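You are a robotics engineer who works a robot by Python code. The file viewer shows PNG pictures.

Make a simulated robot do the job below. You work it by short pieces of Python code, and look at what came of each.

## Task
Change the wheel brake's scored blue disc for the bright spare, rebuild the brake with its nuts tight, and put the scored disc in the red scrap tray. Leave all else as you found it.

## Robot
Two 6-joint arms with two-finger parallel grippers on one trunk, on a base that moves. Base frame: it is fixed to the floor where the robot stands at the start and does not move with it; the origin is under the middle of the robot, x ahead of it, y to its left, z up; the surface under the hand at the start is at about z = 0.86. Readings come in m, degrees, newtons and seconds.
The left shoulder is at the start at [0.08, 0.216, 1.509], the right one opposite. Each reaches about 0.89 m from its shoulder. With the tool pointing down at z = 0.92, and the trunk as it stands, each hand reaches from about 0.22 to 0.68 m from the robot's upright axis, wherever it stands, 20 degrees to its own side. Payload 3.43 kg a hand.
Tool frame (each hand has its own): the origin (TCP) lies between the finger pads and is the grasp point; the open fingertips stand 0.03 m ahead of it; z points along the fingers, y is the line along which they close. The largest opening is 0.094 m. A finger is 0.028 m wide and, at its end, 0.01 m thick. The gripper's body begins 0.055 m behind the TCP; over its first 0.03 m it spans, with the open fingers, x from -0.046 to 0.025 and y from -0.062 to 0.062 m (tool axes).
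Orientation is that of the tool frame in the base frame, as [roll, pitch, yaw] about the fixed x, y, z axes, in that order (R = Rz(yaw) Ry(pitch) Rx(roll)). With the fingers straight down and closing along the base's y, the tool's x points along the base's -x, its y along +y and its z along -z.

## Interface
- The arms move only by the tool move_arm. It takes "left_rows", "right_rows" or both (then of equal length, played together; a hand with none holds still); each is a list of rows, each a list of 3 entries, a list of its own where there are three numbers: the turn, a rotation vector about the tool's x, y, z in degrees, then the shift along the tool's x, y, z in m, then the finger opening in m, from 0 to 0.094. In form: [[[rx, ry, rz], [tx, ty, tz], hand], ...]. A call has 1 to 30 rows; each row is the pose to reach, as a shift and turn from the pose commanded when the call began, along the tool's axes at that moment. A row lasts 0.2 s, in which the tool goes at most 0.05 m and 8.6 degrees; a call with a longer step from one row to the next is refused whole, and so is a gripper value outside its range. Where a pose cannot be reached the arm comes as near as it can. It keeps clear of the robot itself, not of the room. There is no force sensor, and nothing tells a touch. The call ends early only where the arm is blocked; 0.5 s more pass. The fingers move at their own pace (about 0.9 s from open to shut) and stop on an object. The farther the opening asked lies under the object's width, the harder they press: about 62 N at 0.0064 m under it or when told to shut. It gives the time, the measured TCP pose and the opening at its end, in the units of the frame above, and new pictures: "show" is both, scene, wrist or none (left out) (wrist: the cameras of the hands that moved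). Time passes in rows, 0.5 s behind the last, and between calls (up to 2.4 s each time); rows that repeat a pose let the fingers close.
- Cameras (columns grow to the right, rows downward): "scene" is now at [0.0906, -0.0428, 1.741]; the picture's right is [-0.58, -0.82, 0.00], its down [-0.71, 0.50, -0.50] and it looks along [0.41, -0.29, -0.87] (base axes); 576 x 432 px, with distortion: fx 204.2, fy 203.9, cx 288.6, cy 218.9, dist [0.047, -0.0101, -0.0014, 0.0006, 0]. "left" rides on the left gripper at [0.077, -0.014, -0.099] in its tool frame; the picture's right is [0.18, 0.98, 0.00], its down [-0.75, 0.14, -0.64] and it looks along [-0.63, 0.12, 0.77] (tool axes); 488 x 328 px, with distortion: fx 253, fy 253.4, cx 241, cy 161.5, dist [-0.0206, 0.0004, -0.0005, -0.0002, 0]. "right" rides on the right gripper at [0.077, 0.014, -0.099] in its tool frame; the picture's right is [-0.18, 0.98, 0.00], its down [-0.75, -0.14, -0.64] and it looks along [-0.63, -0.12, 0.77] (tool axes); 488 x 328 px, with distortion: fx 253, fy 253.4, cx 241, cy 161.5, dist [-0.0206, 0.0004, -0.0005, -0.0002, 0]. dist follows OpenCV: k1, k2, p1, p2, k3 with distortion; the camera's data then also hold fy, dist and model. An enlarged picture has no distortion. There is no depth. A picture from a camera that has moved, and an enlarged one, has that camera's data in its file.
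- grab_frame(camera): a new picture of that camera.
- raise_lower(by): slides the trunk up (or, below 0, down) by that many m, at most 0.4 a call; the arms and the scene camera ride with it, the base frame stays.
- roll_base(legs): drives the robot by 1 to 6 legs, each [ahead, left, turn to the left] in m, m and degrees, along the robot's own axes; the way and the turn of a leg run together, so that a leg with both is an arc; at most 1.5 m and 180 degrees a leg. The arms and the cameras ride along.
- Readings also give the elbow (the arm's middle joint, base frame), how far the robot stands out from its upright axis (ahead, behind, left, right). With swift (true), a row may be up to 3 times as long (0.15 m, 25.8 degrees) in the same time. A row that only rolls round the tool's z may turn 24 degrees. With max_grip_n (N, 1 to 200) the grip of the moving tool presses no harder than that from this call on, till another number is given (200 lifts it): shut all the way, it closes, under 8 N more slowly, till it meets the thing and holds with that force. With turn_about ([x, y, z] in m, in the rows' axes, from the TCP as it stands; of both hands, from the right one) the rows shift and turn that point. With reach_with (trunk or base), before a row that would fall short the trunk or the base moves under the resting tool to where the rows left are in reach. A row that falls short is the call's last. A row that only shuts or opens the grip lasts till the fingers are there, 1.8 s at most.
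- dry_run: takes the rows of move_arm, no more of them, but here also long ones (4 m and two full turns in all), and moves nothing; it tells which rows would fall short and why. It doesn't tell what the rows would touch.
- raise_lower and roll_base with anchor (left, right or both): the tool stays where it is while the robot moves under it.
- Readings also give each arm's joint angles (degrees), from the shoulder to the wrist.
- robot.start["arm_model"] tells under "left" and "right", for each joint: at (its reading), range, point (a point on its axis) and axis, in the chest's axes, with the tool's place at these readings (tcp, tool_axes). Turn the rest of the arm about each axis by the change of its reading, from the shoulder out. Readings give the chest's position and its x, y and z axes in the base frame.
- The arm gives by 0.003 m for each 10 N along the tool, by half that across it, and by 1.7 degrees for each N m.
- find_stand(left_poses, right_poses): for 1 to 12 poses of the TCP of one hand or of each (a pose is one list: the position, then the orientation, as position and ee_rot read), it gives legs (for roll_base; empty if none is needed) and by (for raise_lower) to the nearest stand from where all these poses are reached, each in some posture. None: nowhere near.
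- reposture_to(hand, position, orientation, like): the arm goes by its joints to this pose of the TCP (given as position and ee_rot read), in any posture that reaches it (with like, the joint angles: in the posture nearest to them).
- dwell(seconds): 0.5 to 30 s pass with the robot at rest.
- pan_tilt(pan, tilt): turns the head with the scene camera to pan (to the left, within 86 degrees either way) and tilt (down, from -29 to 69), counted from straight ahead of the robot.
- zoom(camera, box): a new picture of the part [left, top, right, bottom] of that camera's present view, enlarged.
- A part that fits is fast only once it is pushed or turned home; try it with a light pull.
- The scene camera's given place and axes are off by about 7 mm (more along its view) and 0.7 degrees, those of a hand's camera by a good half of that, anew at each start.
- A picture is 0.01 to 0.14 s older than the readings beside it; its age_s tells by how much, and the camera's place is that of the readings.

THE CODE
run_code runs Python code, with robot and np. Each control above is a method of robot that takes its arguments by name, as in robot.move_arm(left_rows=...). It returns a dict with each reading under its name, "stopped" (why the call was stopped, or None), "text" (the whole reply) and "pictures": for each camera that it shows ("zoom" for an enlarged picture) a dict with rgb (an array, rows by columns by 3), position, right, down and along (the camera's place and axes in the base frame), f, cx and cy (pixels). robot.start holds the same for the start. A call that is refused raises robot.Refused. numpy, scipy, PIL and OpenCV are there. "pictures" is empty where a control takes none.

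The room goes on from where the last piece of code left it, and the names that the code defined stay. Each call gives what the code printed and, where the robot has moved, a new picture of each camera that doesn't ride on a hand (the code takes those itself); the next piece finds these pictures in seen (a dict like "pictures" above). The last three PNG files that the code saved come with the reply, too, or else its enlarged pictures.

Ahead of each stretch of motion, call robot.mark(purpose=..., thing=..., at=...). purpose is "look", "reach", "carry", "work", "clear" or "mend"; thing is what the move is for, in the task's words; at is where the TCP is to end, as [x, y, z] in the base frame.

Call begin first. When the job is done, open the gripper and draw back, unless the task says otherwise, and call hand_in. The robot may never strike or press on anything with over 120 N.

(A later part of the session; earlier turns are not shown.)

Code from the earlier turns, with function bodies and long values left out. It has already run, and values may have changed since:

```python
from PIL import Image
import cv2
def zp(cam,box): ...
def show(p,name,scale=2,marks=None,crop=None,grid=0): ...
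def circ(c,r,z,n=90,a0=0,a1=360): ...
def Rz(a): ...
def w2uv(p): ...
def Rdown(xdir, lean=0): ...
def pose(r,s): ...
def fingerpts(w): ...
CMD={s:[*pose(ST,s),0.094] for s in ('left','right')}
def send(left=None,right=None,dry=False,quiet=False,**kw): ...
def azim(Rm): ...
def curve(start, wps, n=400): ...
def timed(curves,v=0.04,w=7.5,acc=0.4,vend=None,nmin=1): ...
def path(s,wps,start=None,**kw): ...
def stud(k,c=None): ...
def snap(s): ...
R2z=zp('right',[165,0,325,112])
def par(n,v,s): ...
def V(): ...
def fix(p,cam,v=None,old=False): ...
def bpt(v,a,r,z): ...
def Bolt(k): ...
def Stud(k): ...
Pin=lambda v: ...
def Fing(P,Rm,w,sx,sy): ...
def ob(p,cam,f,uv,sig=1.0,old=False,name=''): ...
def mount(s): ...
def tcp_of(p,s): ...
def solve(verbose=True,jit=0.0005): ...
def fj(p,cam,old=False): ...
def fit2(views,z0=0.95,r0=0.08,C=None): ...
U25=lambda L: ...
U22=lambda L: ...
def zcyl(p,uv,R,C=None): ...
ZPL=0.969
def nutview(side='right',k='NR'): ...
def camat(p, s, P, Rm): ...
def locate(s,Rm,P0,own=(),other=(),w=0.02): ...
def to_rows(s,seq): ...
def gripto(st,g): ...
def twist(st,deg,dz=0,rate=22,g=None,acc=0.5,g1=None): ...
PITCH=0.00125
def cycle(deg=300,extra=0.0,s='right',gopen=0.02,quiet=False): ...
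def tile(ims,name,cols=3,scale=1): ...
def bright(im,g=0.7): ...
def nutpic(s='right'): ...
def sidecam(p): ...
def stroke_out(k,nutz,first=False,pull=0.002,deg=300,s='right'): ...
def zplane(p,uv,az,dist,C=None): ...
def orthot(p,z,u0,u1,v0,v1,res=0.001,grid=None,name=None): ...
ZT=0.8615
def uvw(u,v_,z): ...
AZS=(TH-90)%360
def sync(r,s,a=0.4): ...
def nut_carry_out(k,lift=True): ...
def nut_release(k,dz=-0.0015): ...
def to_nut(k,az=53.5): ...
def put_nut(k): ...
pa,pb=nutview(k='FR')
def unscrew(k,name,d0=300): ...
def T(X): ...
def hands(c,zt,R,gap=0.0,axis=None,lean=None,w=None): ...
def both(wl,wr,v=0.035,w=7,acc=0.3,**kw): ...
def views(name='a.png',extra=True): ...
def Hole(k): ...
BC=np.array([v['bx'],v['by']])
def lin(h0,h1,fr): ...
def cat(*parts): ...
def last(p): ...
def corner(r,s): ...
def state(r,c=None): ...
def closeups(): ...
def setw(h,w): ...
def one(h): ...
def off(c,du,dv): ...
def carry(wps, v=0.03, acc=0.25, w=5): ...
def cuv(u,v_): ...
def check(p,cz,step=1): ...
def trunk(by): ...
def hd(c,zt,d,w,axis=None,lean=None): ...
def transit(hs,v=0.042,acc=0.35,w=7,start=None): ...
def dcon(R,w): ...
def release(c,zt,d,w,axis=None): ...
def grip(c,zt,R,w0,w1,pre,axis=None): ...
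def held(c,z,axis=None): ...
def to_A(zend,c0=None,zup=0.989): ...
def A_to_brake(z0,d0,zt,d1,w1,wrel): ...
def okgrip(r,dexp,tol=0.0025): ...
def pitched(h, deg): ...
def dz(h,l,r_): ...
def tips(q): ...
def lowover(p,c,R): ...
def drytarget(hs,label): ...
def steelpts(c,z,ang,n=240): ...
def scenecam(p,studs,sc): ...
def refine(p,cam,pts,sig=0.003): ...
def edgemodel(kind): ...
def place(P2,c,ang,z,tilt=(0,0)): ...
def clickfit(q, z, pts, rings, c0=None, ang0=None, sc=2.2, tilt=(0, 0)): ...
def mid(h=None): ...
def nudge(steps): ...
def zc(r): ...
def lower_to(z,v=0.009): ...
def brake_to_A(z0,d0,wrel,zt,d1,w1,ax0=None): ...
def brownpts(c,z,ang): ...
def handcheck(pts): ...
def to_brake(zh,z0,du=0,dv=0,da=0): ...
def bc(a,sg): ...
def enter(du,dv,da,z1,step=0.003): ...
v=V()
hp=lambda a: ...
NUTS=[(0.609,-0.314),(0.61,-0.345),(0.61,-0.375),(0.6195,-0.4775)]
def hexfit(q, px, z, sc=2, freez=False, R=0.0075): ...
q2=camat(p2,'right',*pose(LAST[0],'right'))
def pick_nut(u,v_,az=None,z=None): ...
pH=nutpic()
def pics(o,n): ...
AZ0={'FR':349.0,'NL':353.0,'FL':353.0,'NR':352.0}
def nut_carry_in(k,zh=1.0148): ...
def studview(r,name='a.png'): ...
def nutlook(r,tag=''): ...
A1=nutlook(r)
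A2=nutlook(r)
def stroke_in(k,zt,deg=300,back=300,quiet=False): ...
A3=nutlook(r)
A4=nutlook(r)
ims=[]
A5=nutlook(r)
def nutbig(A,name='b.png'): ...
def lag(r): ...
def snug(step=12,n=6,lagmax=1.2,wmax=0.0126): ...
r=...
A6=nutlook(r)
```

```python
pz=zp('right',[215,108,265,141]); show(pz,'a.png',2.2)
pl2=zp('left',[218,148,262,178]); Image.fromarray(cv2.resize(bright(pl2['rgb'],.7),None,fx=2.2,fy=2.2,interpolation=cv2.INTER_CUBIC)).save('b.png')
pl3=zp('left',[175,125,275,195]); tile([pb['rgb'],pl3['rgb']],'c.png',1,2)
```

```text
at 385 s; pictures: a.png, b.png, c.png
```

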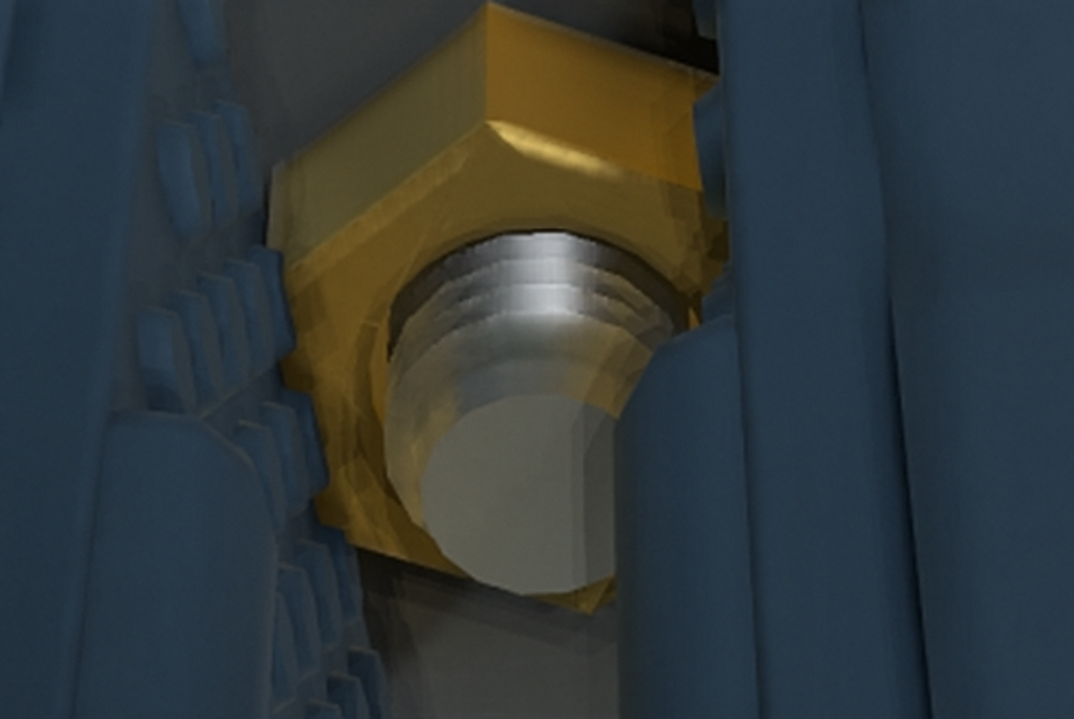

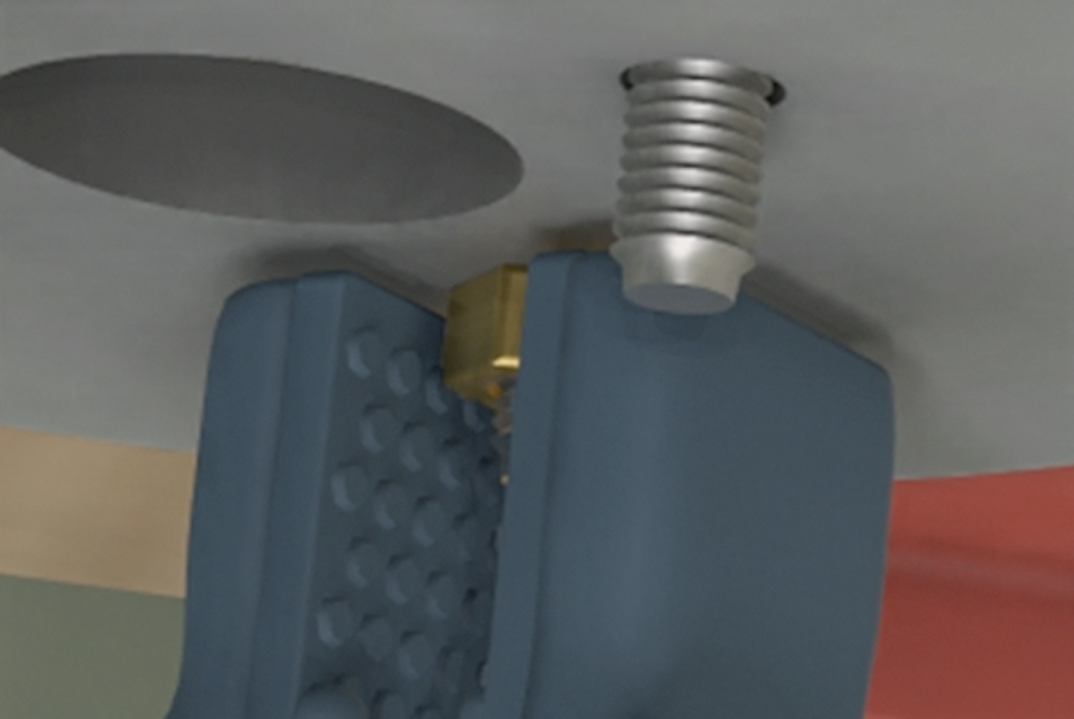

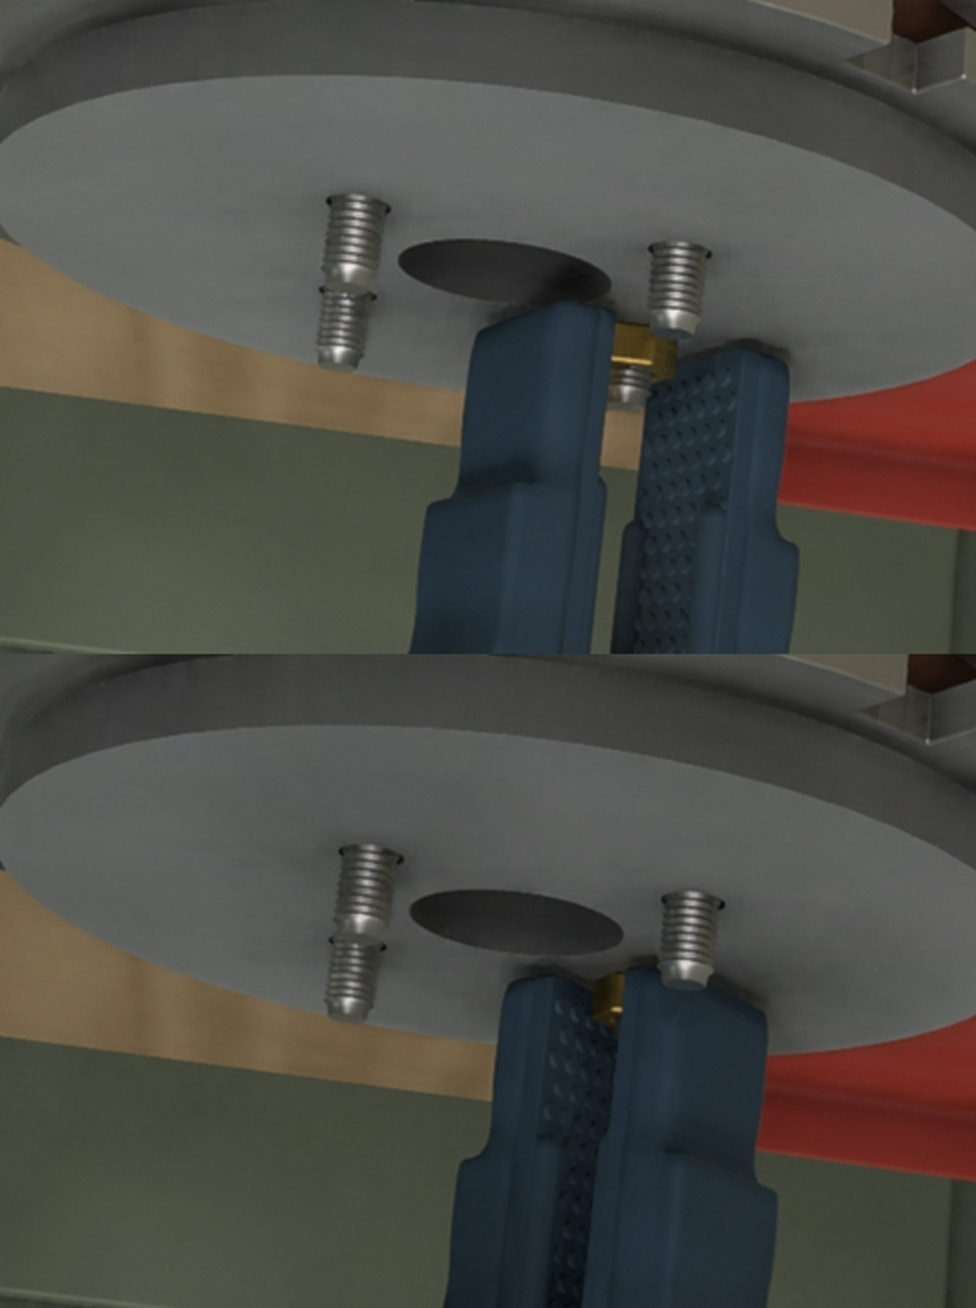

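```python
r=snug(12,6)
A7=nutlook(r); nutbig(A7[0])
```

```text
az cmd 107.0 lag 0.20 grip 0.0120 z 1.0013 q7 74.4
az cmd 95.0 lag 0.10 grip 0.0120 z 1.0013 q7 86.6
az cmd 83.0 lag 0.50 grip 0.0120 z 1.0013 q7 98.2
az cmd 71.0 lag 0.70 grip 0.0120 z 1.0003 q7 110.1
az cmd 59.0 lag 0.70 grip 0.0120 z 1.0003 q7 122.0
az cmd 47.0 lag 1.00 grip 0.0120 z 1.0003 q7 133.7
at 389 s; pictures: scene, a.png, b.png
```

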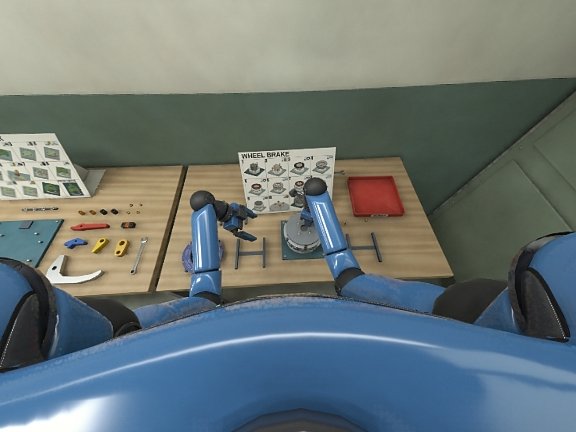

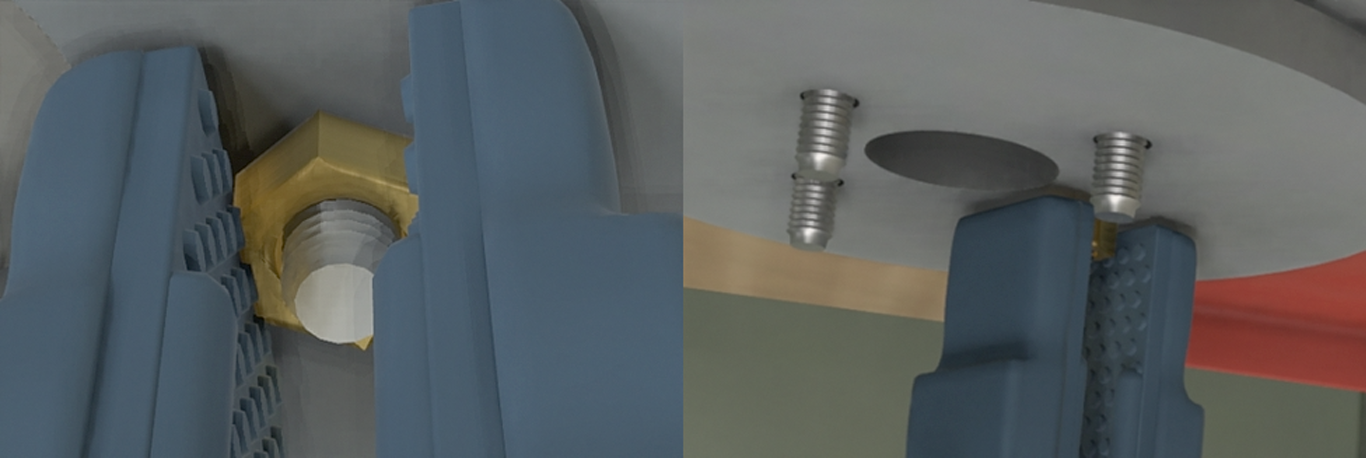

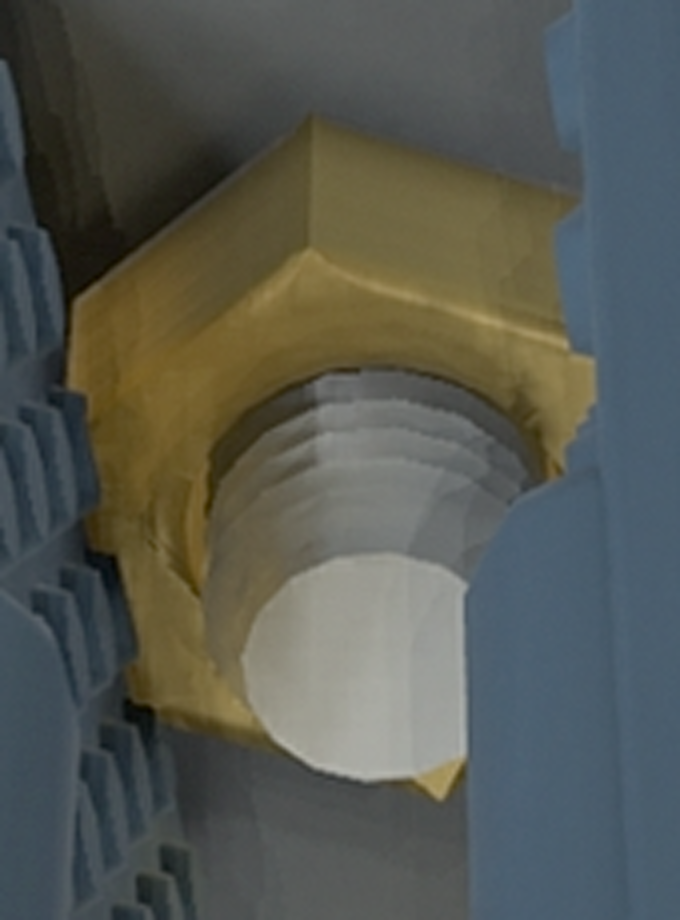

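```python
r=snug(11,3,lagmax=2.5,wmax=0.0125)
A8=nutlook(r); nutbig(A8[0])
```

```text
az cmd 36.0 lag 0.90 grip 0.0119 z 1.0003 q7 144.8
az cmd 25.0 lag 1.00 grip 0.0120 z 1.0003 q7 155.9
az cmd 14.0 lag 0.80 grip 0.0124 z 1.0003 q7 166.8
at 391 s; pictures: scene, a.png, b.png
```

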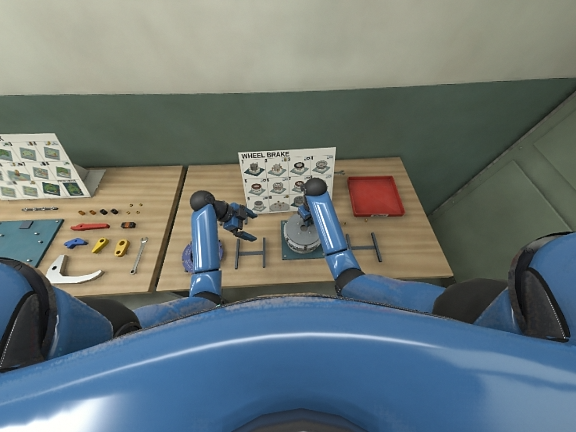

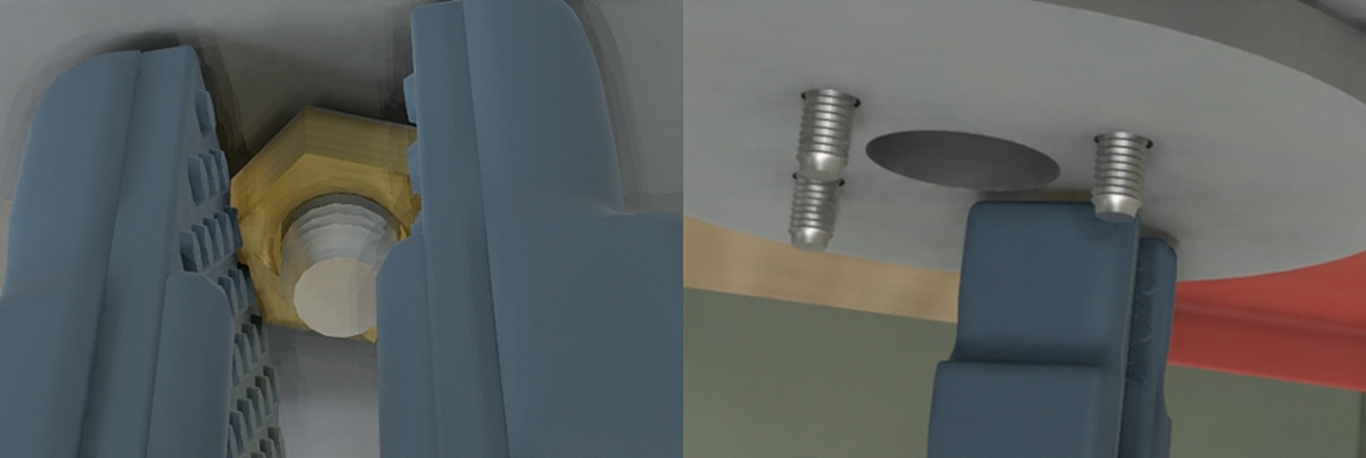

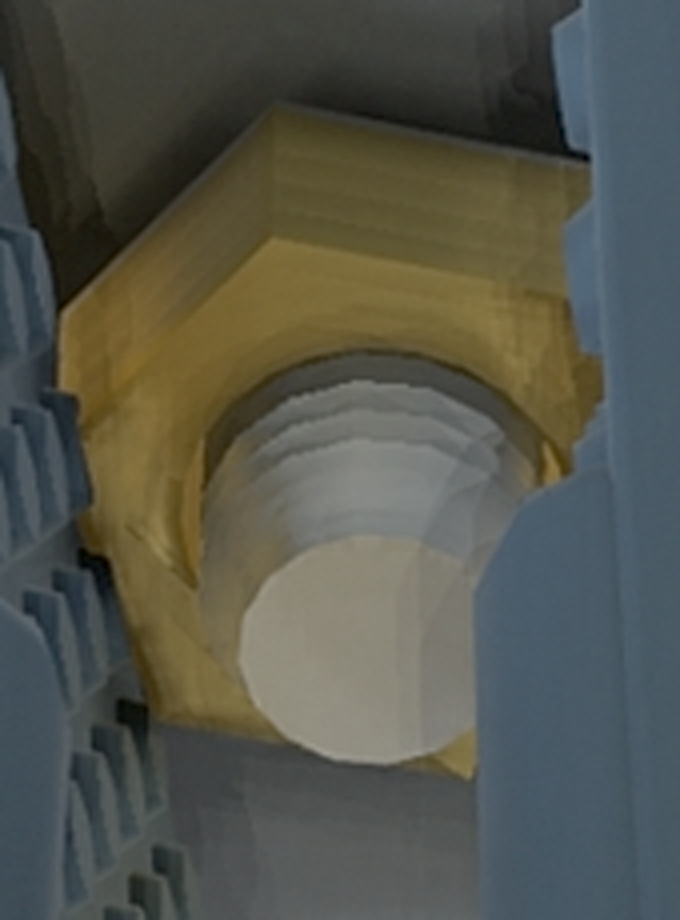

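```python
def go_next(u,v_,azp=None,zh=0.912,roll=125):
    azp=AZS if azp is None else azp
    st=CMD['right']; seq=gripto(st,0.022); a0=azim(st[1])%360
    n=int(np.ceil(roll/22))+1; w=np.r_[0.5,np.ones(n-2),0.6]; fr=np.cumsum(w)/w.sum()
    zs_=np.linspace(st[0][2],1.02,n+1)[1:]
    seq+=[(np.array([*st[0][:2],z]),Rz(roll*f)@st[1],0.022) for f,z in zip(fr,zs_)]
    a1=a0+roll; s1=seq[-1]; u0,v0,_=w2uv(s1[0])
    wp=[(uvw((u0+0.585)/2,(v0-0.29)/2,1.023),Rdown(a1+(azp-a1)*0.28),0.022),(uvw(0.585,min(-0.29,v_+0.06),1.012),Rdown(a1+(azp-a1)*0.58),0.022),(uvw(u-0.002,v_+0.002,0.952),Rdown(azp-7),0.022),(uvw(u,v_,zh),Rdown(azp),0.022)]
    return seq,path('right',wp,start=list(s1),v=0.04,w=8.3,acc=0.45)
x=hexfit(q2,[(370,268),(466,305),(481,403),(412,464),(323,433),(301,337)],ZT+0.0065)
NUTS[1]=(0.6103,-0.3465)
s1,s2=go_next(*NUTS[1])
for q_ in s1+s2: print(np.round(w2uv(q_[0]),4),round(azim(q_[1])%360,1),'r %.3f'%np.linalg.norm(q_[0][:2]-BC))
check({'right':s1+s2},1.494)
```

```text
hex uv [ 0.6109 -0.3481  0.868 ] corner az 17.5 (table 30.1) res 1.8
[ 0.564  -0.1856  1.0006] 14.0 r 0.032
[ 0.564  -0.1856  1.0034] 24.2 r 0.032
[ 0.564  -0.1856  1.0062] 44.7 r 0.032
[ 0.564  -0.1856  1.0089] 65.2 r 0.032
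[ 0.564  -0.1856  1.0117] 85.7 r 0.032
[ 0.564  -0.1856  1.0145] 106.2 r 0.032
[ 0.564  -0.1856  1.0172] 126.7 r 0.032
[ 0.564  -0.1856  1.02  ] 139.0 r 0.032
[ 0.5647 -0.1892  1.0206] 141.2 r 0.035
[ 0.5665 -0.1984  1.0217] 146.9 r 0.043
[ 0.5691 -0.2111  1.0226] 154.9 r 0.055
[ 0.5716 -0.2236  1.0229] 162.9 r 0.068
[ 0.5741 -0.236   1.023 ] 171.0 r 0.080
[ 0.5765 -0.2481  1.0225] 179.0 r 0.092
[ 0.5789 -0.2601  1.0206] 187.0 r 0.104
[ 0.5812 -0.2719  1.0178] 195.0 r 0.116
[ 0.5836 -0.2835  1.0143] 203.1 r 0.128
[ 0.5863 -0.295   1.0099] 211.1 r 0.139
[ 0.5907 -0.3078  1.0021] 219.1 r 0.153
[ 0.5962 -0.3208  0.9913] 227.1 r 0.167
[ 0.6017 -0.3324  0.9784] 235.2 r 0.180
[ 0.6061 -0.3409  0.9645] 243.2 r 0.189
[ 0.6086 -0.3448  0.9486] 251.1 r 0.194
[ 0.6101 -0.3464  0.922 ] 255.8 r 0.196
[ 0.6103 -0.3465  0.912 ] 257.4 r 0.196
1.494 {'right': 'wrist -110.2 elbow 68.1 q7 -96..168 err 0.0000'}
at 391 s; pictures: none, as the robot has not moved
```

```python
def go_next(u,v_,azp=None,zh=None,roll=125):
    azp=AZS if azp is None else azp
    st=CMD['right']; seq=gripto(st,0.022); a0=azim(st[1])%360
    n=int(np.ceil(roll/22))+1; w=np.r_[0.5,np.ones(n-2),0.6]; fr=np.cumsum(w)/w.sum()
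    zs_=np.linspace(st[0][2],1.02,n+1)[1:]
    seq+=[(np.array([*st[0][:2],z]),Rz(roll*f)@st[1],0.022) for f,z in zip(fr,zs_)]
    a1=a0+roll; s1=seq[-1]; u0,v0,_=w2uv(s1[0])
    wp=[(uvw((u0+0.585)/2,(v0-0.29)/2,1.023),Rdown(a1+(azp-a1)*0.28),0.022),(uvw(0.585,min(-0.29,v_+0.06),1.012),Rdown(a1+(azp-a1)*0.58),0.022),(uvw(u-0.002,v_+0.002,0.952),Rdown(azp-7),0.022),(uvw(u,v_,0.912),Rdown(azp),0.022)]
    s2=path('right',wp,start=list(s1),v=0.04,w=8.3,acc=0.45)
    if zh is None:
        s2+=[(uvw(u,v_,z),Rdown(azp),0.022) for z in (0.902,0.8955,ZT+0.0312)]; s2+=gripto(s2[-1],0.0)
    return seq,s2
NUTS[1]=(0.6100,-0.3472)
s1,s2=go_next(*NUTS[1])
robot.mark(purpose='clear',thing='nut',at=[float(x) for x in s1[-1][0]])
r=send(right=s1)
pT=zp('right',[170,30,310,124]); show(pT,'b.png',2); RT=r
robot.mark(purpose='reach',thing='nut',at=[float(x) for x in s2[-1][0]])
r=send(right=s2); RG=r
pH=nutpic(); show(pH,'a.png',2)
```

```text
Traceback (most recent call last):
  File "code118", line 16, in <module>
    r=send(right=s1)
  File "code15", line 19, in send
    r=robot.move_arm(**{s+'_rows':to_rows(s,q[i:i+k]) for s,q in seqs.items()},**kw)
Refused: row 2 steps farther than a row can; nothing moved
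at 391 s; pictures: scene
```

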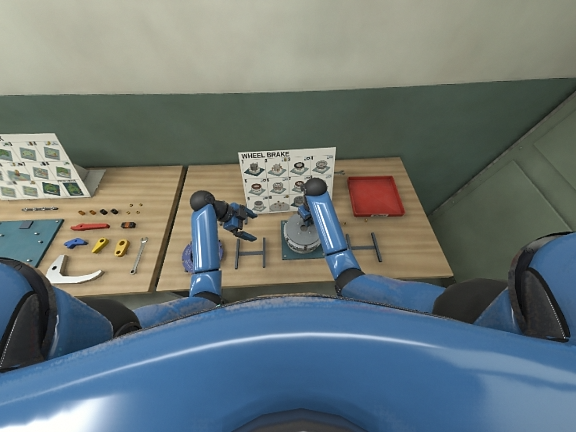

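```python
def go_next(u,v_,azp=None,hover=False):
    azp=AZS if azp is None else azp
    st=CMD['right']; s1=gripto(st,0.022); a1=azim(st[1])%360; u0,v0,_=w2uv(st[0]); A=lambda f:Rdown(a1+(azp-a1)*f)
    wp=[(uvw(u0,v0,1.012),A(0.08),0.022),(uvw(u0+0.001,v0-0.004,1.021),A(0.17),0.022),(uvw((u0+0.585)/2,(v0-0.29)/2,1.024),A(0.42),0.022),(uvw(0.585,min(-0.29,v_+0.07),1.012),A(0.68),0.022),(uvw(u-0.002,v_+0.002,0.952),Rdown(azp-9),0.022),(uvw(u,v_,0.912),Rdown(azp),0.022)]
    s2=path('right',wp,start=list(s1[-1]),v=0.04,w=8.4,acc=0.5)
    if not hover:
        s2+=[(uvw(u,v_,z),Rdown(azp),0.022) for z in (0.902,0.8955,ZT+0.0312)]; s2+=gripto(s2[-1],0.0)
    return s1+s2[:5],s2[5:]
s1,s2=go_next(*NUTS[1])
print([(round(np.linalg.norm(q_[0][:2]-BC),3),round(q_[0][2],3)) for q_ in s1+s2]); print(len(s1),len(s2))
```

```text
[(np.float64(0.032), np.float64(1.001)), (np.float64(0.032), np.float64(1.002)), (np.float64(0.032), np.float64(1.007)), (np.float64(0.032), np.float64(1.011)), (np.float64(0.032), np.float64(1.015)), (np.float64(0.034), np.float64(1.019)), (np.float64(0.036), np.float64(1.021)), (np.float64(0.039), np.float64(1.022)), (np.float64(0.044), np.float64(1.023)), (np.float64(0.051), np.float64(1.023)), (np.float64(0.058), np.float64(1.023)), (np.float64(0.066), np.float64(1.024)), (np.float64(0.074), np.float64(1.024)), (np.float64(0.081), np.float64(1.024)), (np.float64(0.088), np.float64(1.024)), (np.float64(0.094), np.float64(1.023)), (np.float64(0.101), np.float64(1.022)), (np.float64(0.108), np.float64(1.02)), (np.float64(0.115), np.float64(1.018)), (np.float64(0.122), np.float64(1.016)), (np.float64(0.129), np.float64(1.014)), (np.float64(0.136), np.float64(1.011)), (np.float64(0.144), np.float64(1.008)), (np.float64(0.153), np.float64(1.003)), (np.float64(0.162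), np.float64(0.997)), (np.float64(0.171), np.float64(0.99)), (np.float64(0.179), np.float64(0.981)), (np.float64(0.186), np.float64(0.972)), (np.float64(0.191), np.float64(0.963)), (np.float64(0.194), np.float64(0.952)), (np.float64(0.196), np.float64(0.924)), (np.float64(0.197), np.float64(0.912)), (np.float64(0.197), np.float64(0.902)), (np.float64(0.197), np.float64(0.896)), (np.float64(0.197), np.float64(0.893)), (np.float64(0.197), np.float64(0.893))]
6 30
at 391 s; pictures: none, as the robot has not moved
```

```python
robot.mark(purpose='clear',thing='nut',at=[float(x) for x in s1[-1][0]])
r=send(right=s1)
pT=zp('right',[170,30,310,124]); show(pT,'b.png',2); RT=r
robot.mark(purpose='reach',thing='nut',at=[float(x) for x in s2[-1][0]])
r=send(right=s2); RG=r
pH=nutpic(); show(pH,'a.png',2)
```

```text
t393.2 right [ 0.5106 -0.306   1.0194] az 48.9 err mm [0.5 0.3 0.1] deg [ 0.08 -0.21  0.28] grip 0.0221 q [-14.4, 14.5, 0.0, 95.3, 0.0, -109.6, 132.5] chest 1.4935
t400.0 right [ 0.5216 -0.4708  0.8935] az 257.5 err mm [1.9 0.9 0.8] deg [-0.12 -0.08  0.08] grip 0.0117 q [6.0, 20.5, 0.0, 63.8, -0.1, -84.2, -96.3] chest 1.4935
at 400 s; pictures: scene, b.png, a.png
```

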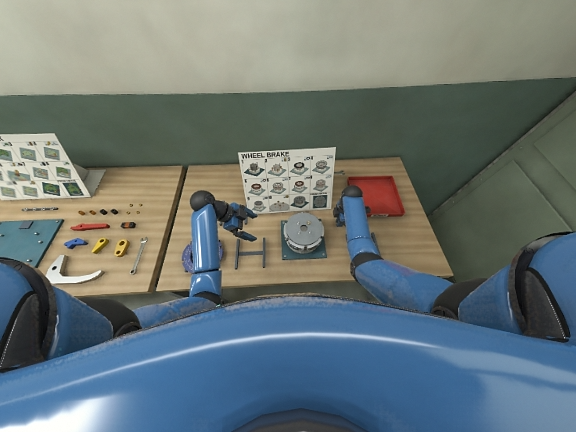

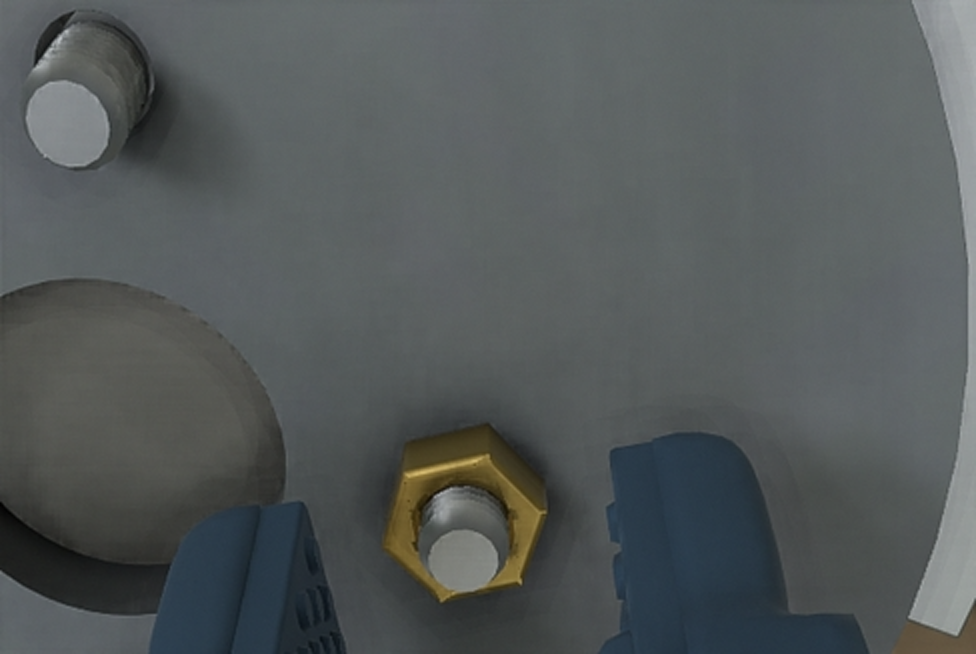

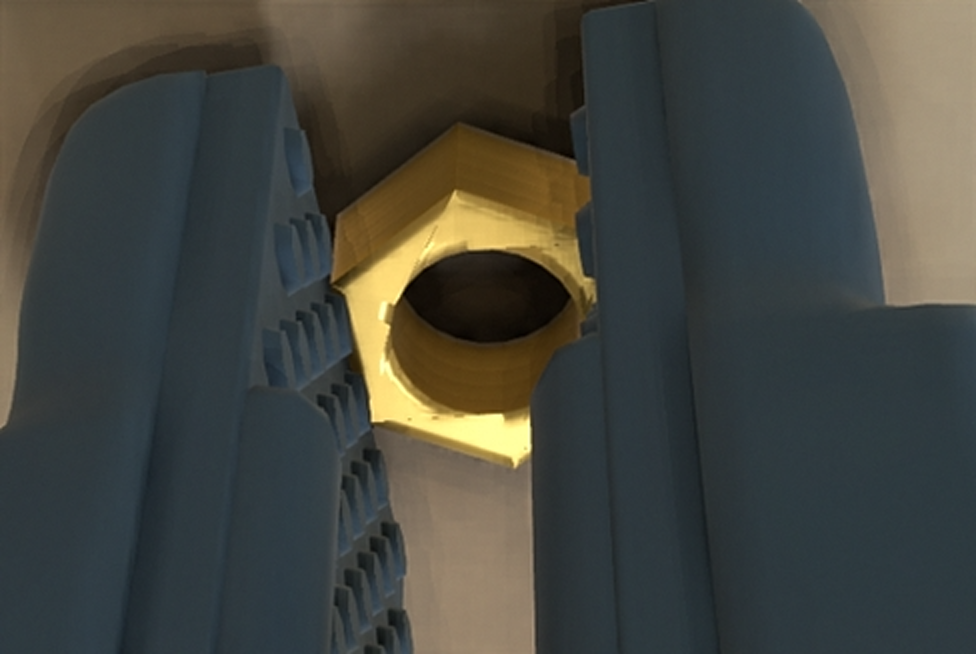

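```python
def inhand(pH,RG,px):
    P,Rm=pose(RG,'right'); x=hexfit(camat(pH,'right',P,Rm),px,ZT+0.0065); d=Rm.T@(np.array([x[0],x[1],x[3]])-P); print('in hand',np.round(d*1000,2)); return d
d=inhand(pH,RG,[(456,190),None,None,(514,467),(372,421),(333,283)])
def nut_carry_in(k,zh=1.0148,dx=0.0):
    st=CMD['right']; u,v_,_=w2uv(st[0]); a1=azim(st[1])%360; az0=AZ0[k]; xy=Stud(k)(V())[:2]-dx*Rdown(az0)[:2,0]
    wp=[(uvw(u,v_,0.91),st[1],0.0),(uvw(u-0.001,v_,0.952),Rdown(a1+5),0.0),(uvw(0.583,min(-0.29,v_+0.09),1.016),Rdown(a1+(az0-a1)*0.45),0.0)]
    d=xy-wp[-1][0][:2]; d/=np.linalg.norm(d)
    wp+=[(np.array([*(xy-0.02*d),1.0235]),Rdown(az0-9),0.0),(np.array([*xy,zh+0.003]),Rdown(az0-0.5),0.0),(np.array([*xy,zh]),Rdown(az0),0.0)]
    return path('right',wp,v=0.04,w=8.2,acc=0.3)
DX=d[0]-0.0003
seq=nut_carry_in('NL',1.0155,DX)
print([(round(float(np.linalg.norm(q_[0][:2]-BC)),3),round(float(q_[0][2]),3)) for q_ in seq]); check({'right':seq},1.494)
robot.mark(purpose='carry',thing='nut',at=[float(x) for x in (*Stud('NL')(v)[:2],1.004)])
r=send(right=seq)
def lineup(r,px,d):
    P,Rm=pose(r,'right'); p=nutpic(); q=camat(p,'right',P,Rm)
    x=hexfit(q,px,P[2]-d[2]); nc=np.array([x[0],x[1],0])+Rm[:,1]*-0.00025; nc[2]=0
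    show(q,'a.png',2,marks=[(circ(nc,0.003,v['zstud'],40),(255,0,0)),(circ(nc,0.004,ZPL,40),(0,255,0)),(circ(nc,0.0042,P[2]-d[2],40),(0,255,255)),(circ(nc,0.0042,P[2]-d[2]-0.0065,40),(255,0,255))])
    pL=zp('left',[195,135,275,189]); show(pL,'b.png',2)
lineup(r,[(456,190),None,None,(514,467),(372,421),(333,283)],d)
```

```text
hex uv [ 0.6112 -0.3473  0.868 ] corner az 17.7 (table 30.3) res 2.7
in hand [ 1.38  0.47 25.5 ]
[(0.197, 0.9), (0.197, 0.918), (0.196, 0.948), (0.192, 0.967), (0.181, 0.985), (0.165, 1.0), (0.148, 1.011), (0.13, 1.016), (0.107, 1.019), (0.081, 1.021), (0.054, 1.022), (0.028, 1.023), (0.013, 1.023), (0.025, 1.022), (0.032, 1.019), (0.033, 1.016)]
1.494 {'right': 'wrist -111.9 elbow 65.0 q7 -164..-97 err 0.0000'}
t403.7 right [ 0.4738 -0.2489  1.0154] az 353.0 err mm [-0.9  1.1 -0.1] deg [-0.19  0.12  0.  ] grip 0.0117 q [-22.6, 9.9, 0.0, 100.7, -0.2, -110.7, -163.4] chest 1.4935
hex uv [ 0.518  -0.1401  0.9899] corner az 53.2 (table 5.8) res 2.8
at 404 s; pictures: scene, a.png, b.png
```

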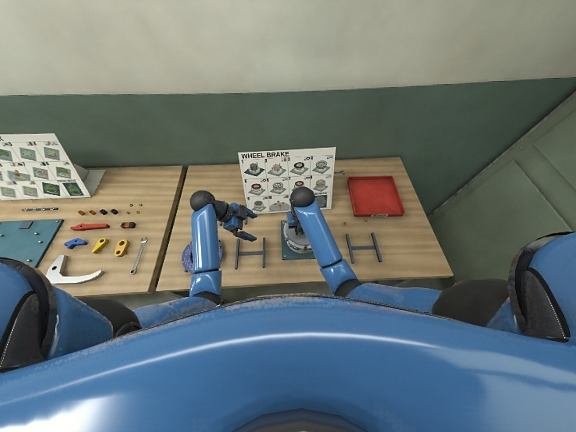

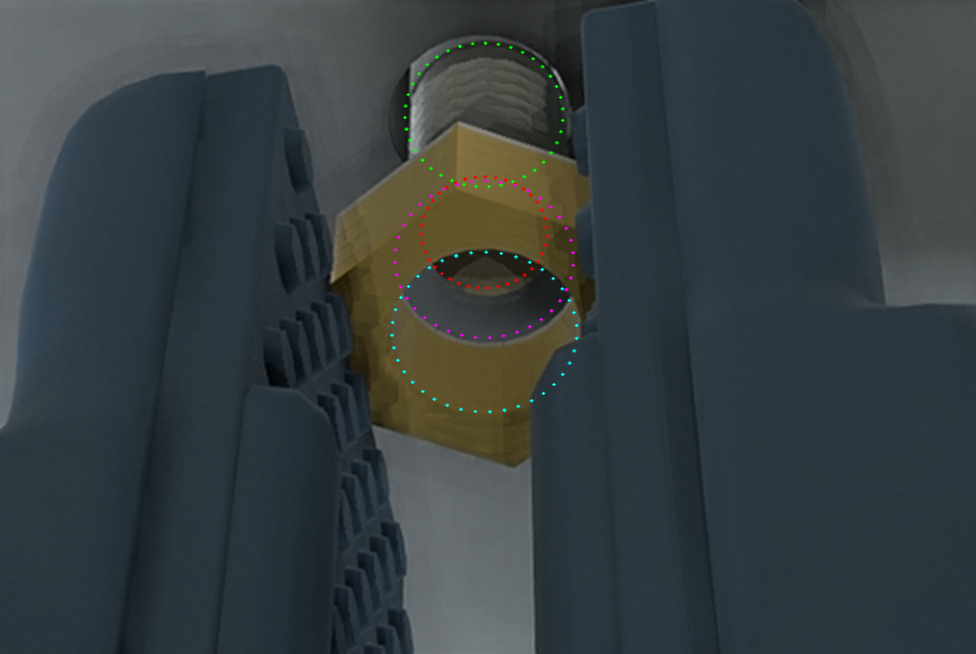

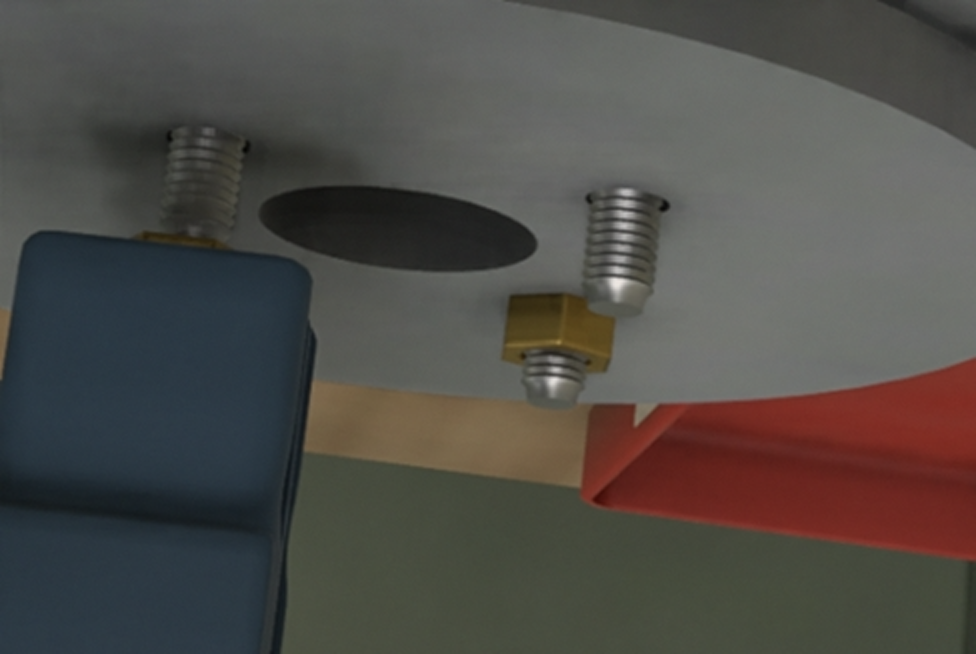

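```python
def start_nut(k,zp_,dx,du=0,dv=0):
    st=CMD['right']; Pt=st[0]+uvw(du,dv,0)
    seq=[(np.array([*Pt[:2],z]),st[1],0.0) for z in st[0][2]+(zp_-st[0][2])*np.array([0.2,0.5,0.78,1.0])]
    robot.mark(purpose='work',thing='nut',at=[float(x) for x in (*Stud(k)(v)[:2],1.0)])
    ax=seq[-1][0]+dx*st[1][:,0]
    for f in (1.0,0.5,0.0):
        tw=twist(seq[-1],-300,-PITCH*300/360,rate=23.5,acc=0.9)
        tw=[(q[0]+f*dx*(st[1][:,0]-q[1][:,0]),q[1],q[2]) for q in tw]
        try:
            r=send(right=seq+tw); print('f',f); return r
        except robot.Refused as e: print(e)
r=start_nut('NL',1.0053,DX)
B1=nutlook(r); nutbig(B1[0])
```

```text
t407.6 right [ 0.4752 -0.2494  1.0071] az 53.3 err mm [0.1 1.6 2.8] deg [-0.02  0.14  0.3 ] grip 0.0117 q [-22.3, 9.7, 0.0, 99.3, 0.1, -109.1, 136.1] chest 1.4947
f 1.0
at 408 s; pictures: scene, a.png, b.png
```

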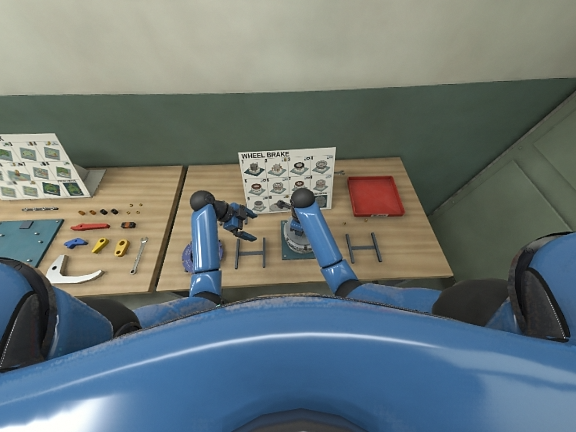

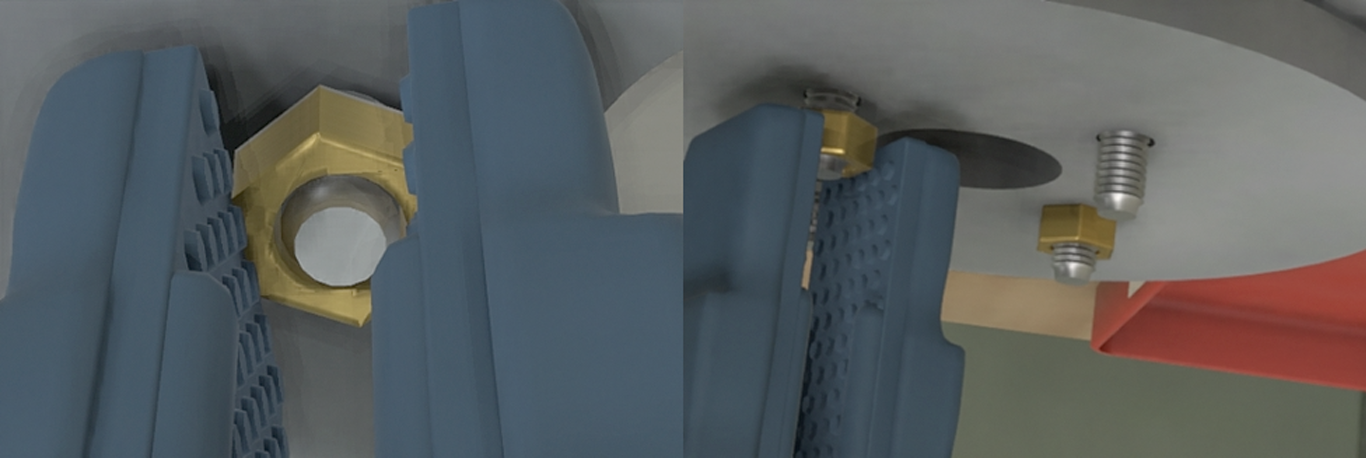

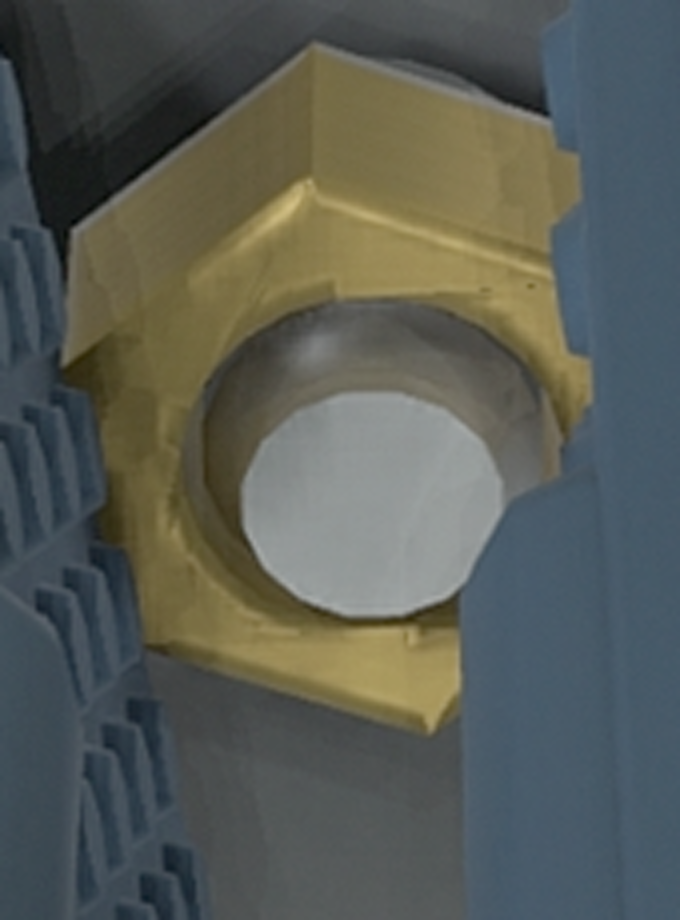

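```python
for zt in (1.0035,1.0025,1.002):
    r=stroke_in('NL',zt)
    if lag(r)>0.6 or r['right_grip_width']>0.0124: break
B2=nutlook(r); nutbig(B2[0])
```

```text
t415.0 right [ 0.4767 -0.2477  1.0027] az 53.2 err mm [0.9 2.4 0.2] deg [0.06 0.08 0.2 ] grip 0.0117 q [-22.4, 9.6, 0.0, 98.7, 0.1, -108.4, 136.4] chest 1.4946
t422.5 right [ 0.4764 -0.2495  1.0018] az 53.2 err mm [0.6 0.6 0.3] deg [0.06 0.08 0.2 ] grip 0.0118 q [-22.3, 9.5, 0.0, 98.8, 0.1, -108.3, 136.3] chest 1.4945
t429.9 right [ 0.4755 -0.2487  0.9997] az 53.2 err mm [-0.3  1.4 -1.3] deg [0.2 0.1 0.2] grip 0.0117 q [-22.2, 9.5, 0.0, 98.6, 0.3, -108.1, 136.4] chest 1.4945
at 430 s; pictures: scene, a.png, b.png
```

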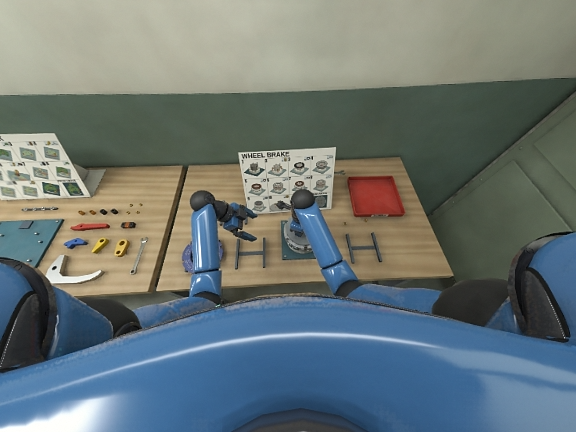

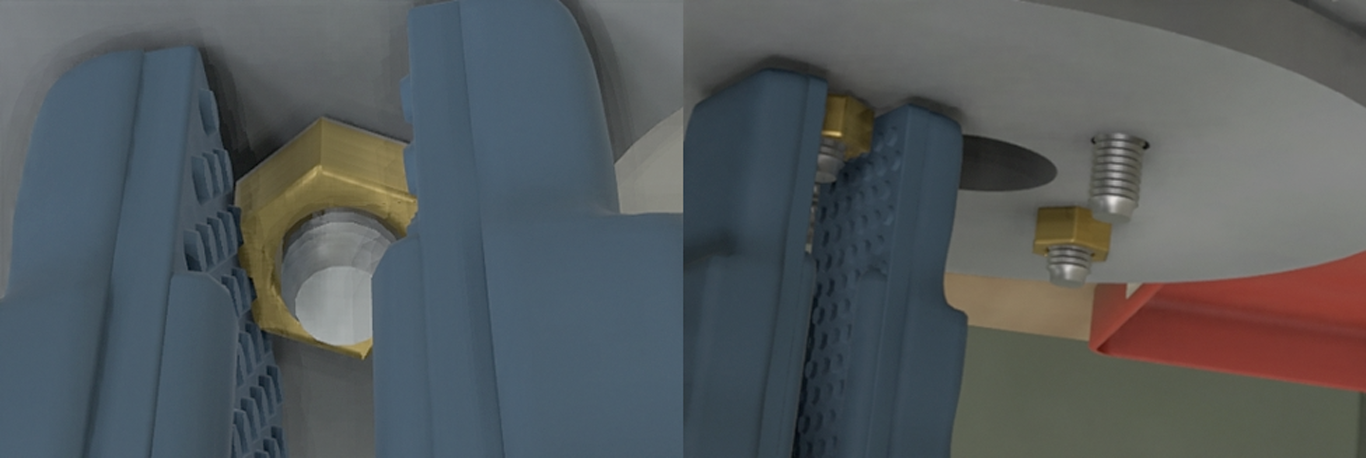

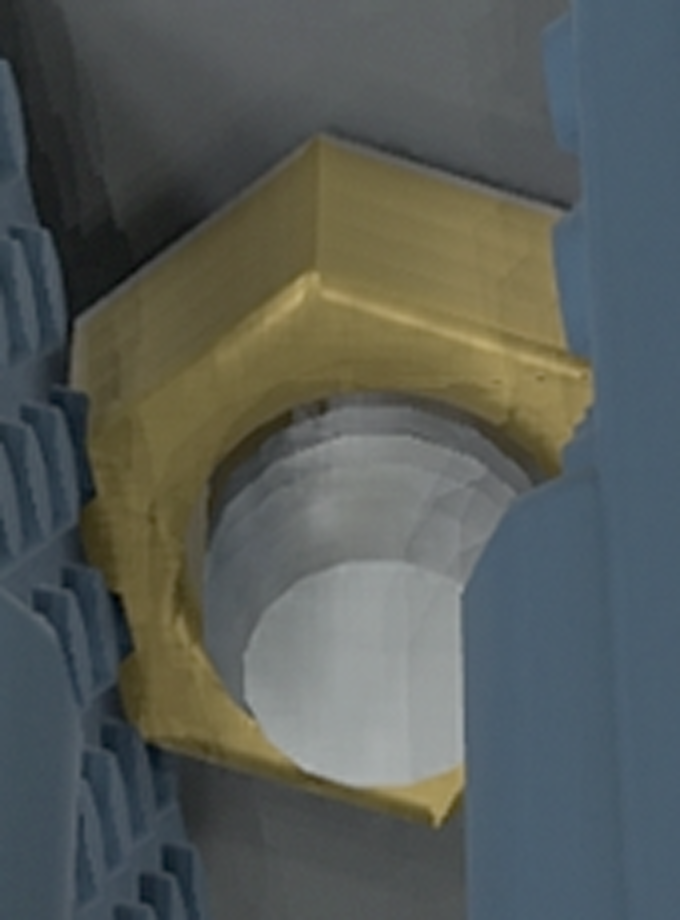

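```python
def stroke_last(k,zt=1.0018,deg=332,back=300):
    xy=Stud(k)(V())[:2]; st=CMD['right']
    seq=gripto(st,0.02); tw=twist(seq[-1],back,0,rate=23.5,acc=0.9)
    seq+=[(st[0]+(np.array([*xy,zt])-st[0])*(i+1)/len(tw),q[1],q[2]) for i,q in enumerate(tw)]
    seq+=gripto(seq[-1],0.0); s=seq[-1]
    tail=[20,17,15,13,11,9,7,5,3]; n=int(np.ceil((deg-sum(tail)-11)/23.5)); steps=[11]+[(deg-sum(tail)-11)/n]*n+tail
    seq2=[(s[0]+[0,0,-PITCH*min(a,220)/360],Rz(-a)@s[1],0.0) for a in np.cumsum(steps)]
    send(right=seq,quiet=True); r=send(right=seq2); print('lag %.2f'%lag(r)); return r
r=stroke_last('NL')
B3=nutlook(r); nutbig(B3[0])
```

```text
t438.8 right [ 0.4759 -0.2497  1.0021] az 21.7 err mm [0.1 0.4 1.1] deg [-0.07  0.19  0.7 ] grip 0.0123 q [-22.3, 9.5, 0.0, 98.6, 0.0, -108.3, 167.6] chest 1.4945
lag 0.70
at 439 s; pictures: scene, a.png, b.png
```

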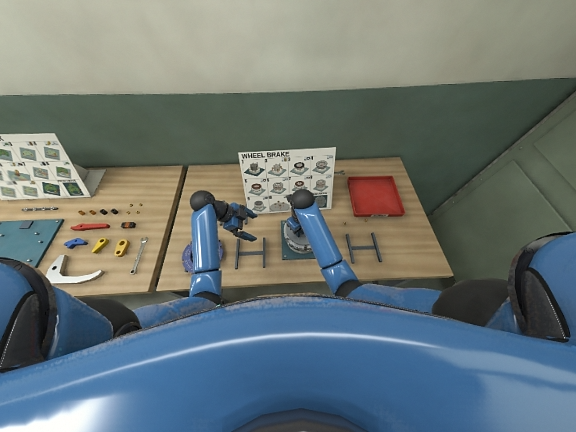

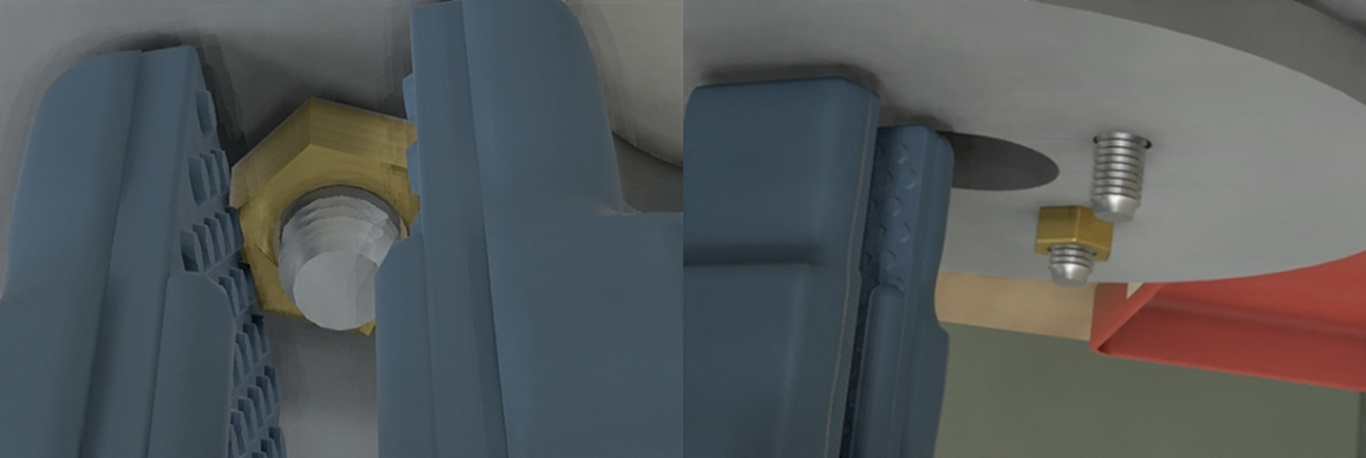

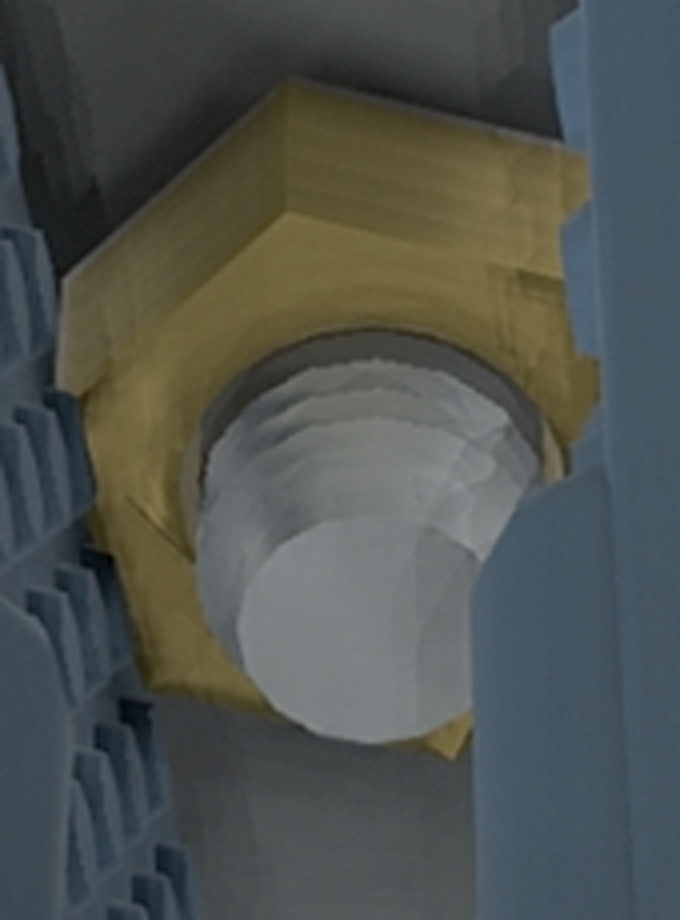

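```python
x=hexfit(q2,[None,None,(434,3),(355,83),(252,41),None],ZT+0.0065)
p=zp('scene',[335,208,383,244]); q=fix(p,'scene'); show(q,'a.png',2,marks=[(np.vstack([circ(uvw(u,v_,0),0.0075,ZT+0.0065,12) for u,v_ in NUTS[2:]]),(255,0,0))]); qSN=q
```

```text
hex uv [ 0.6093 -0.3747  0.868 ] corner az 17.3 (table 29.9) res 1.0
at 439 s; pictures: a.png
```

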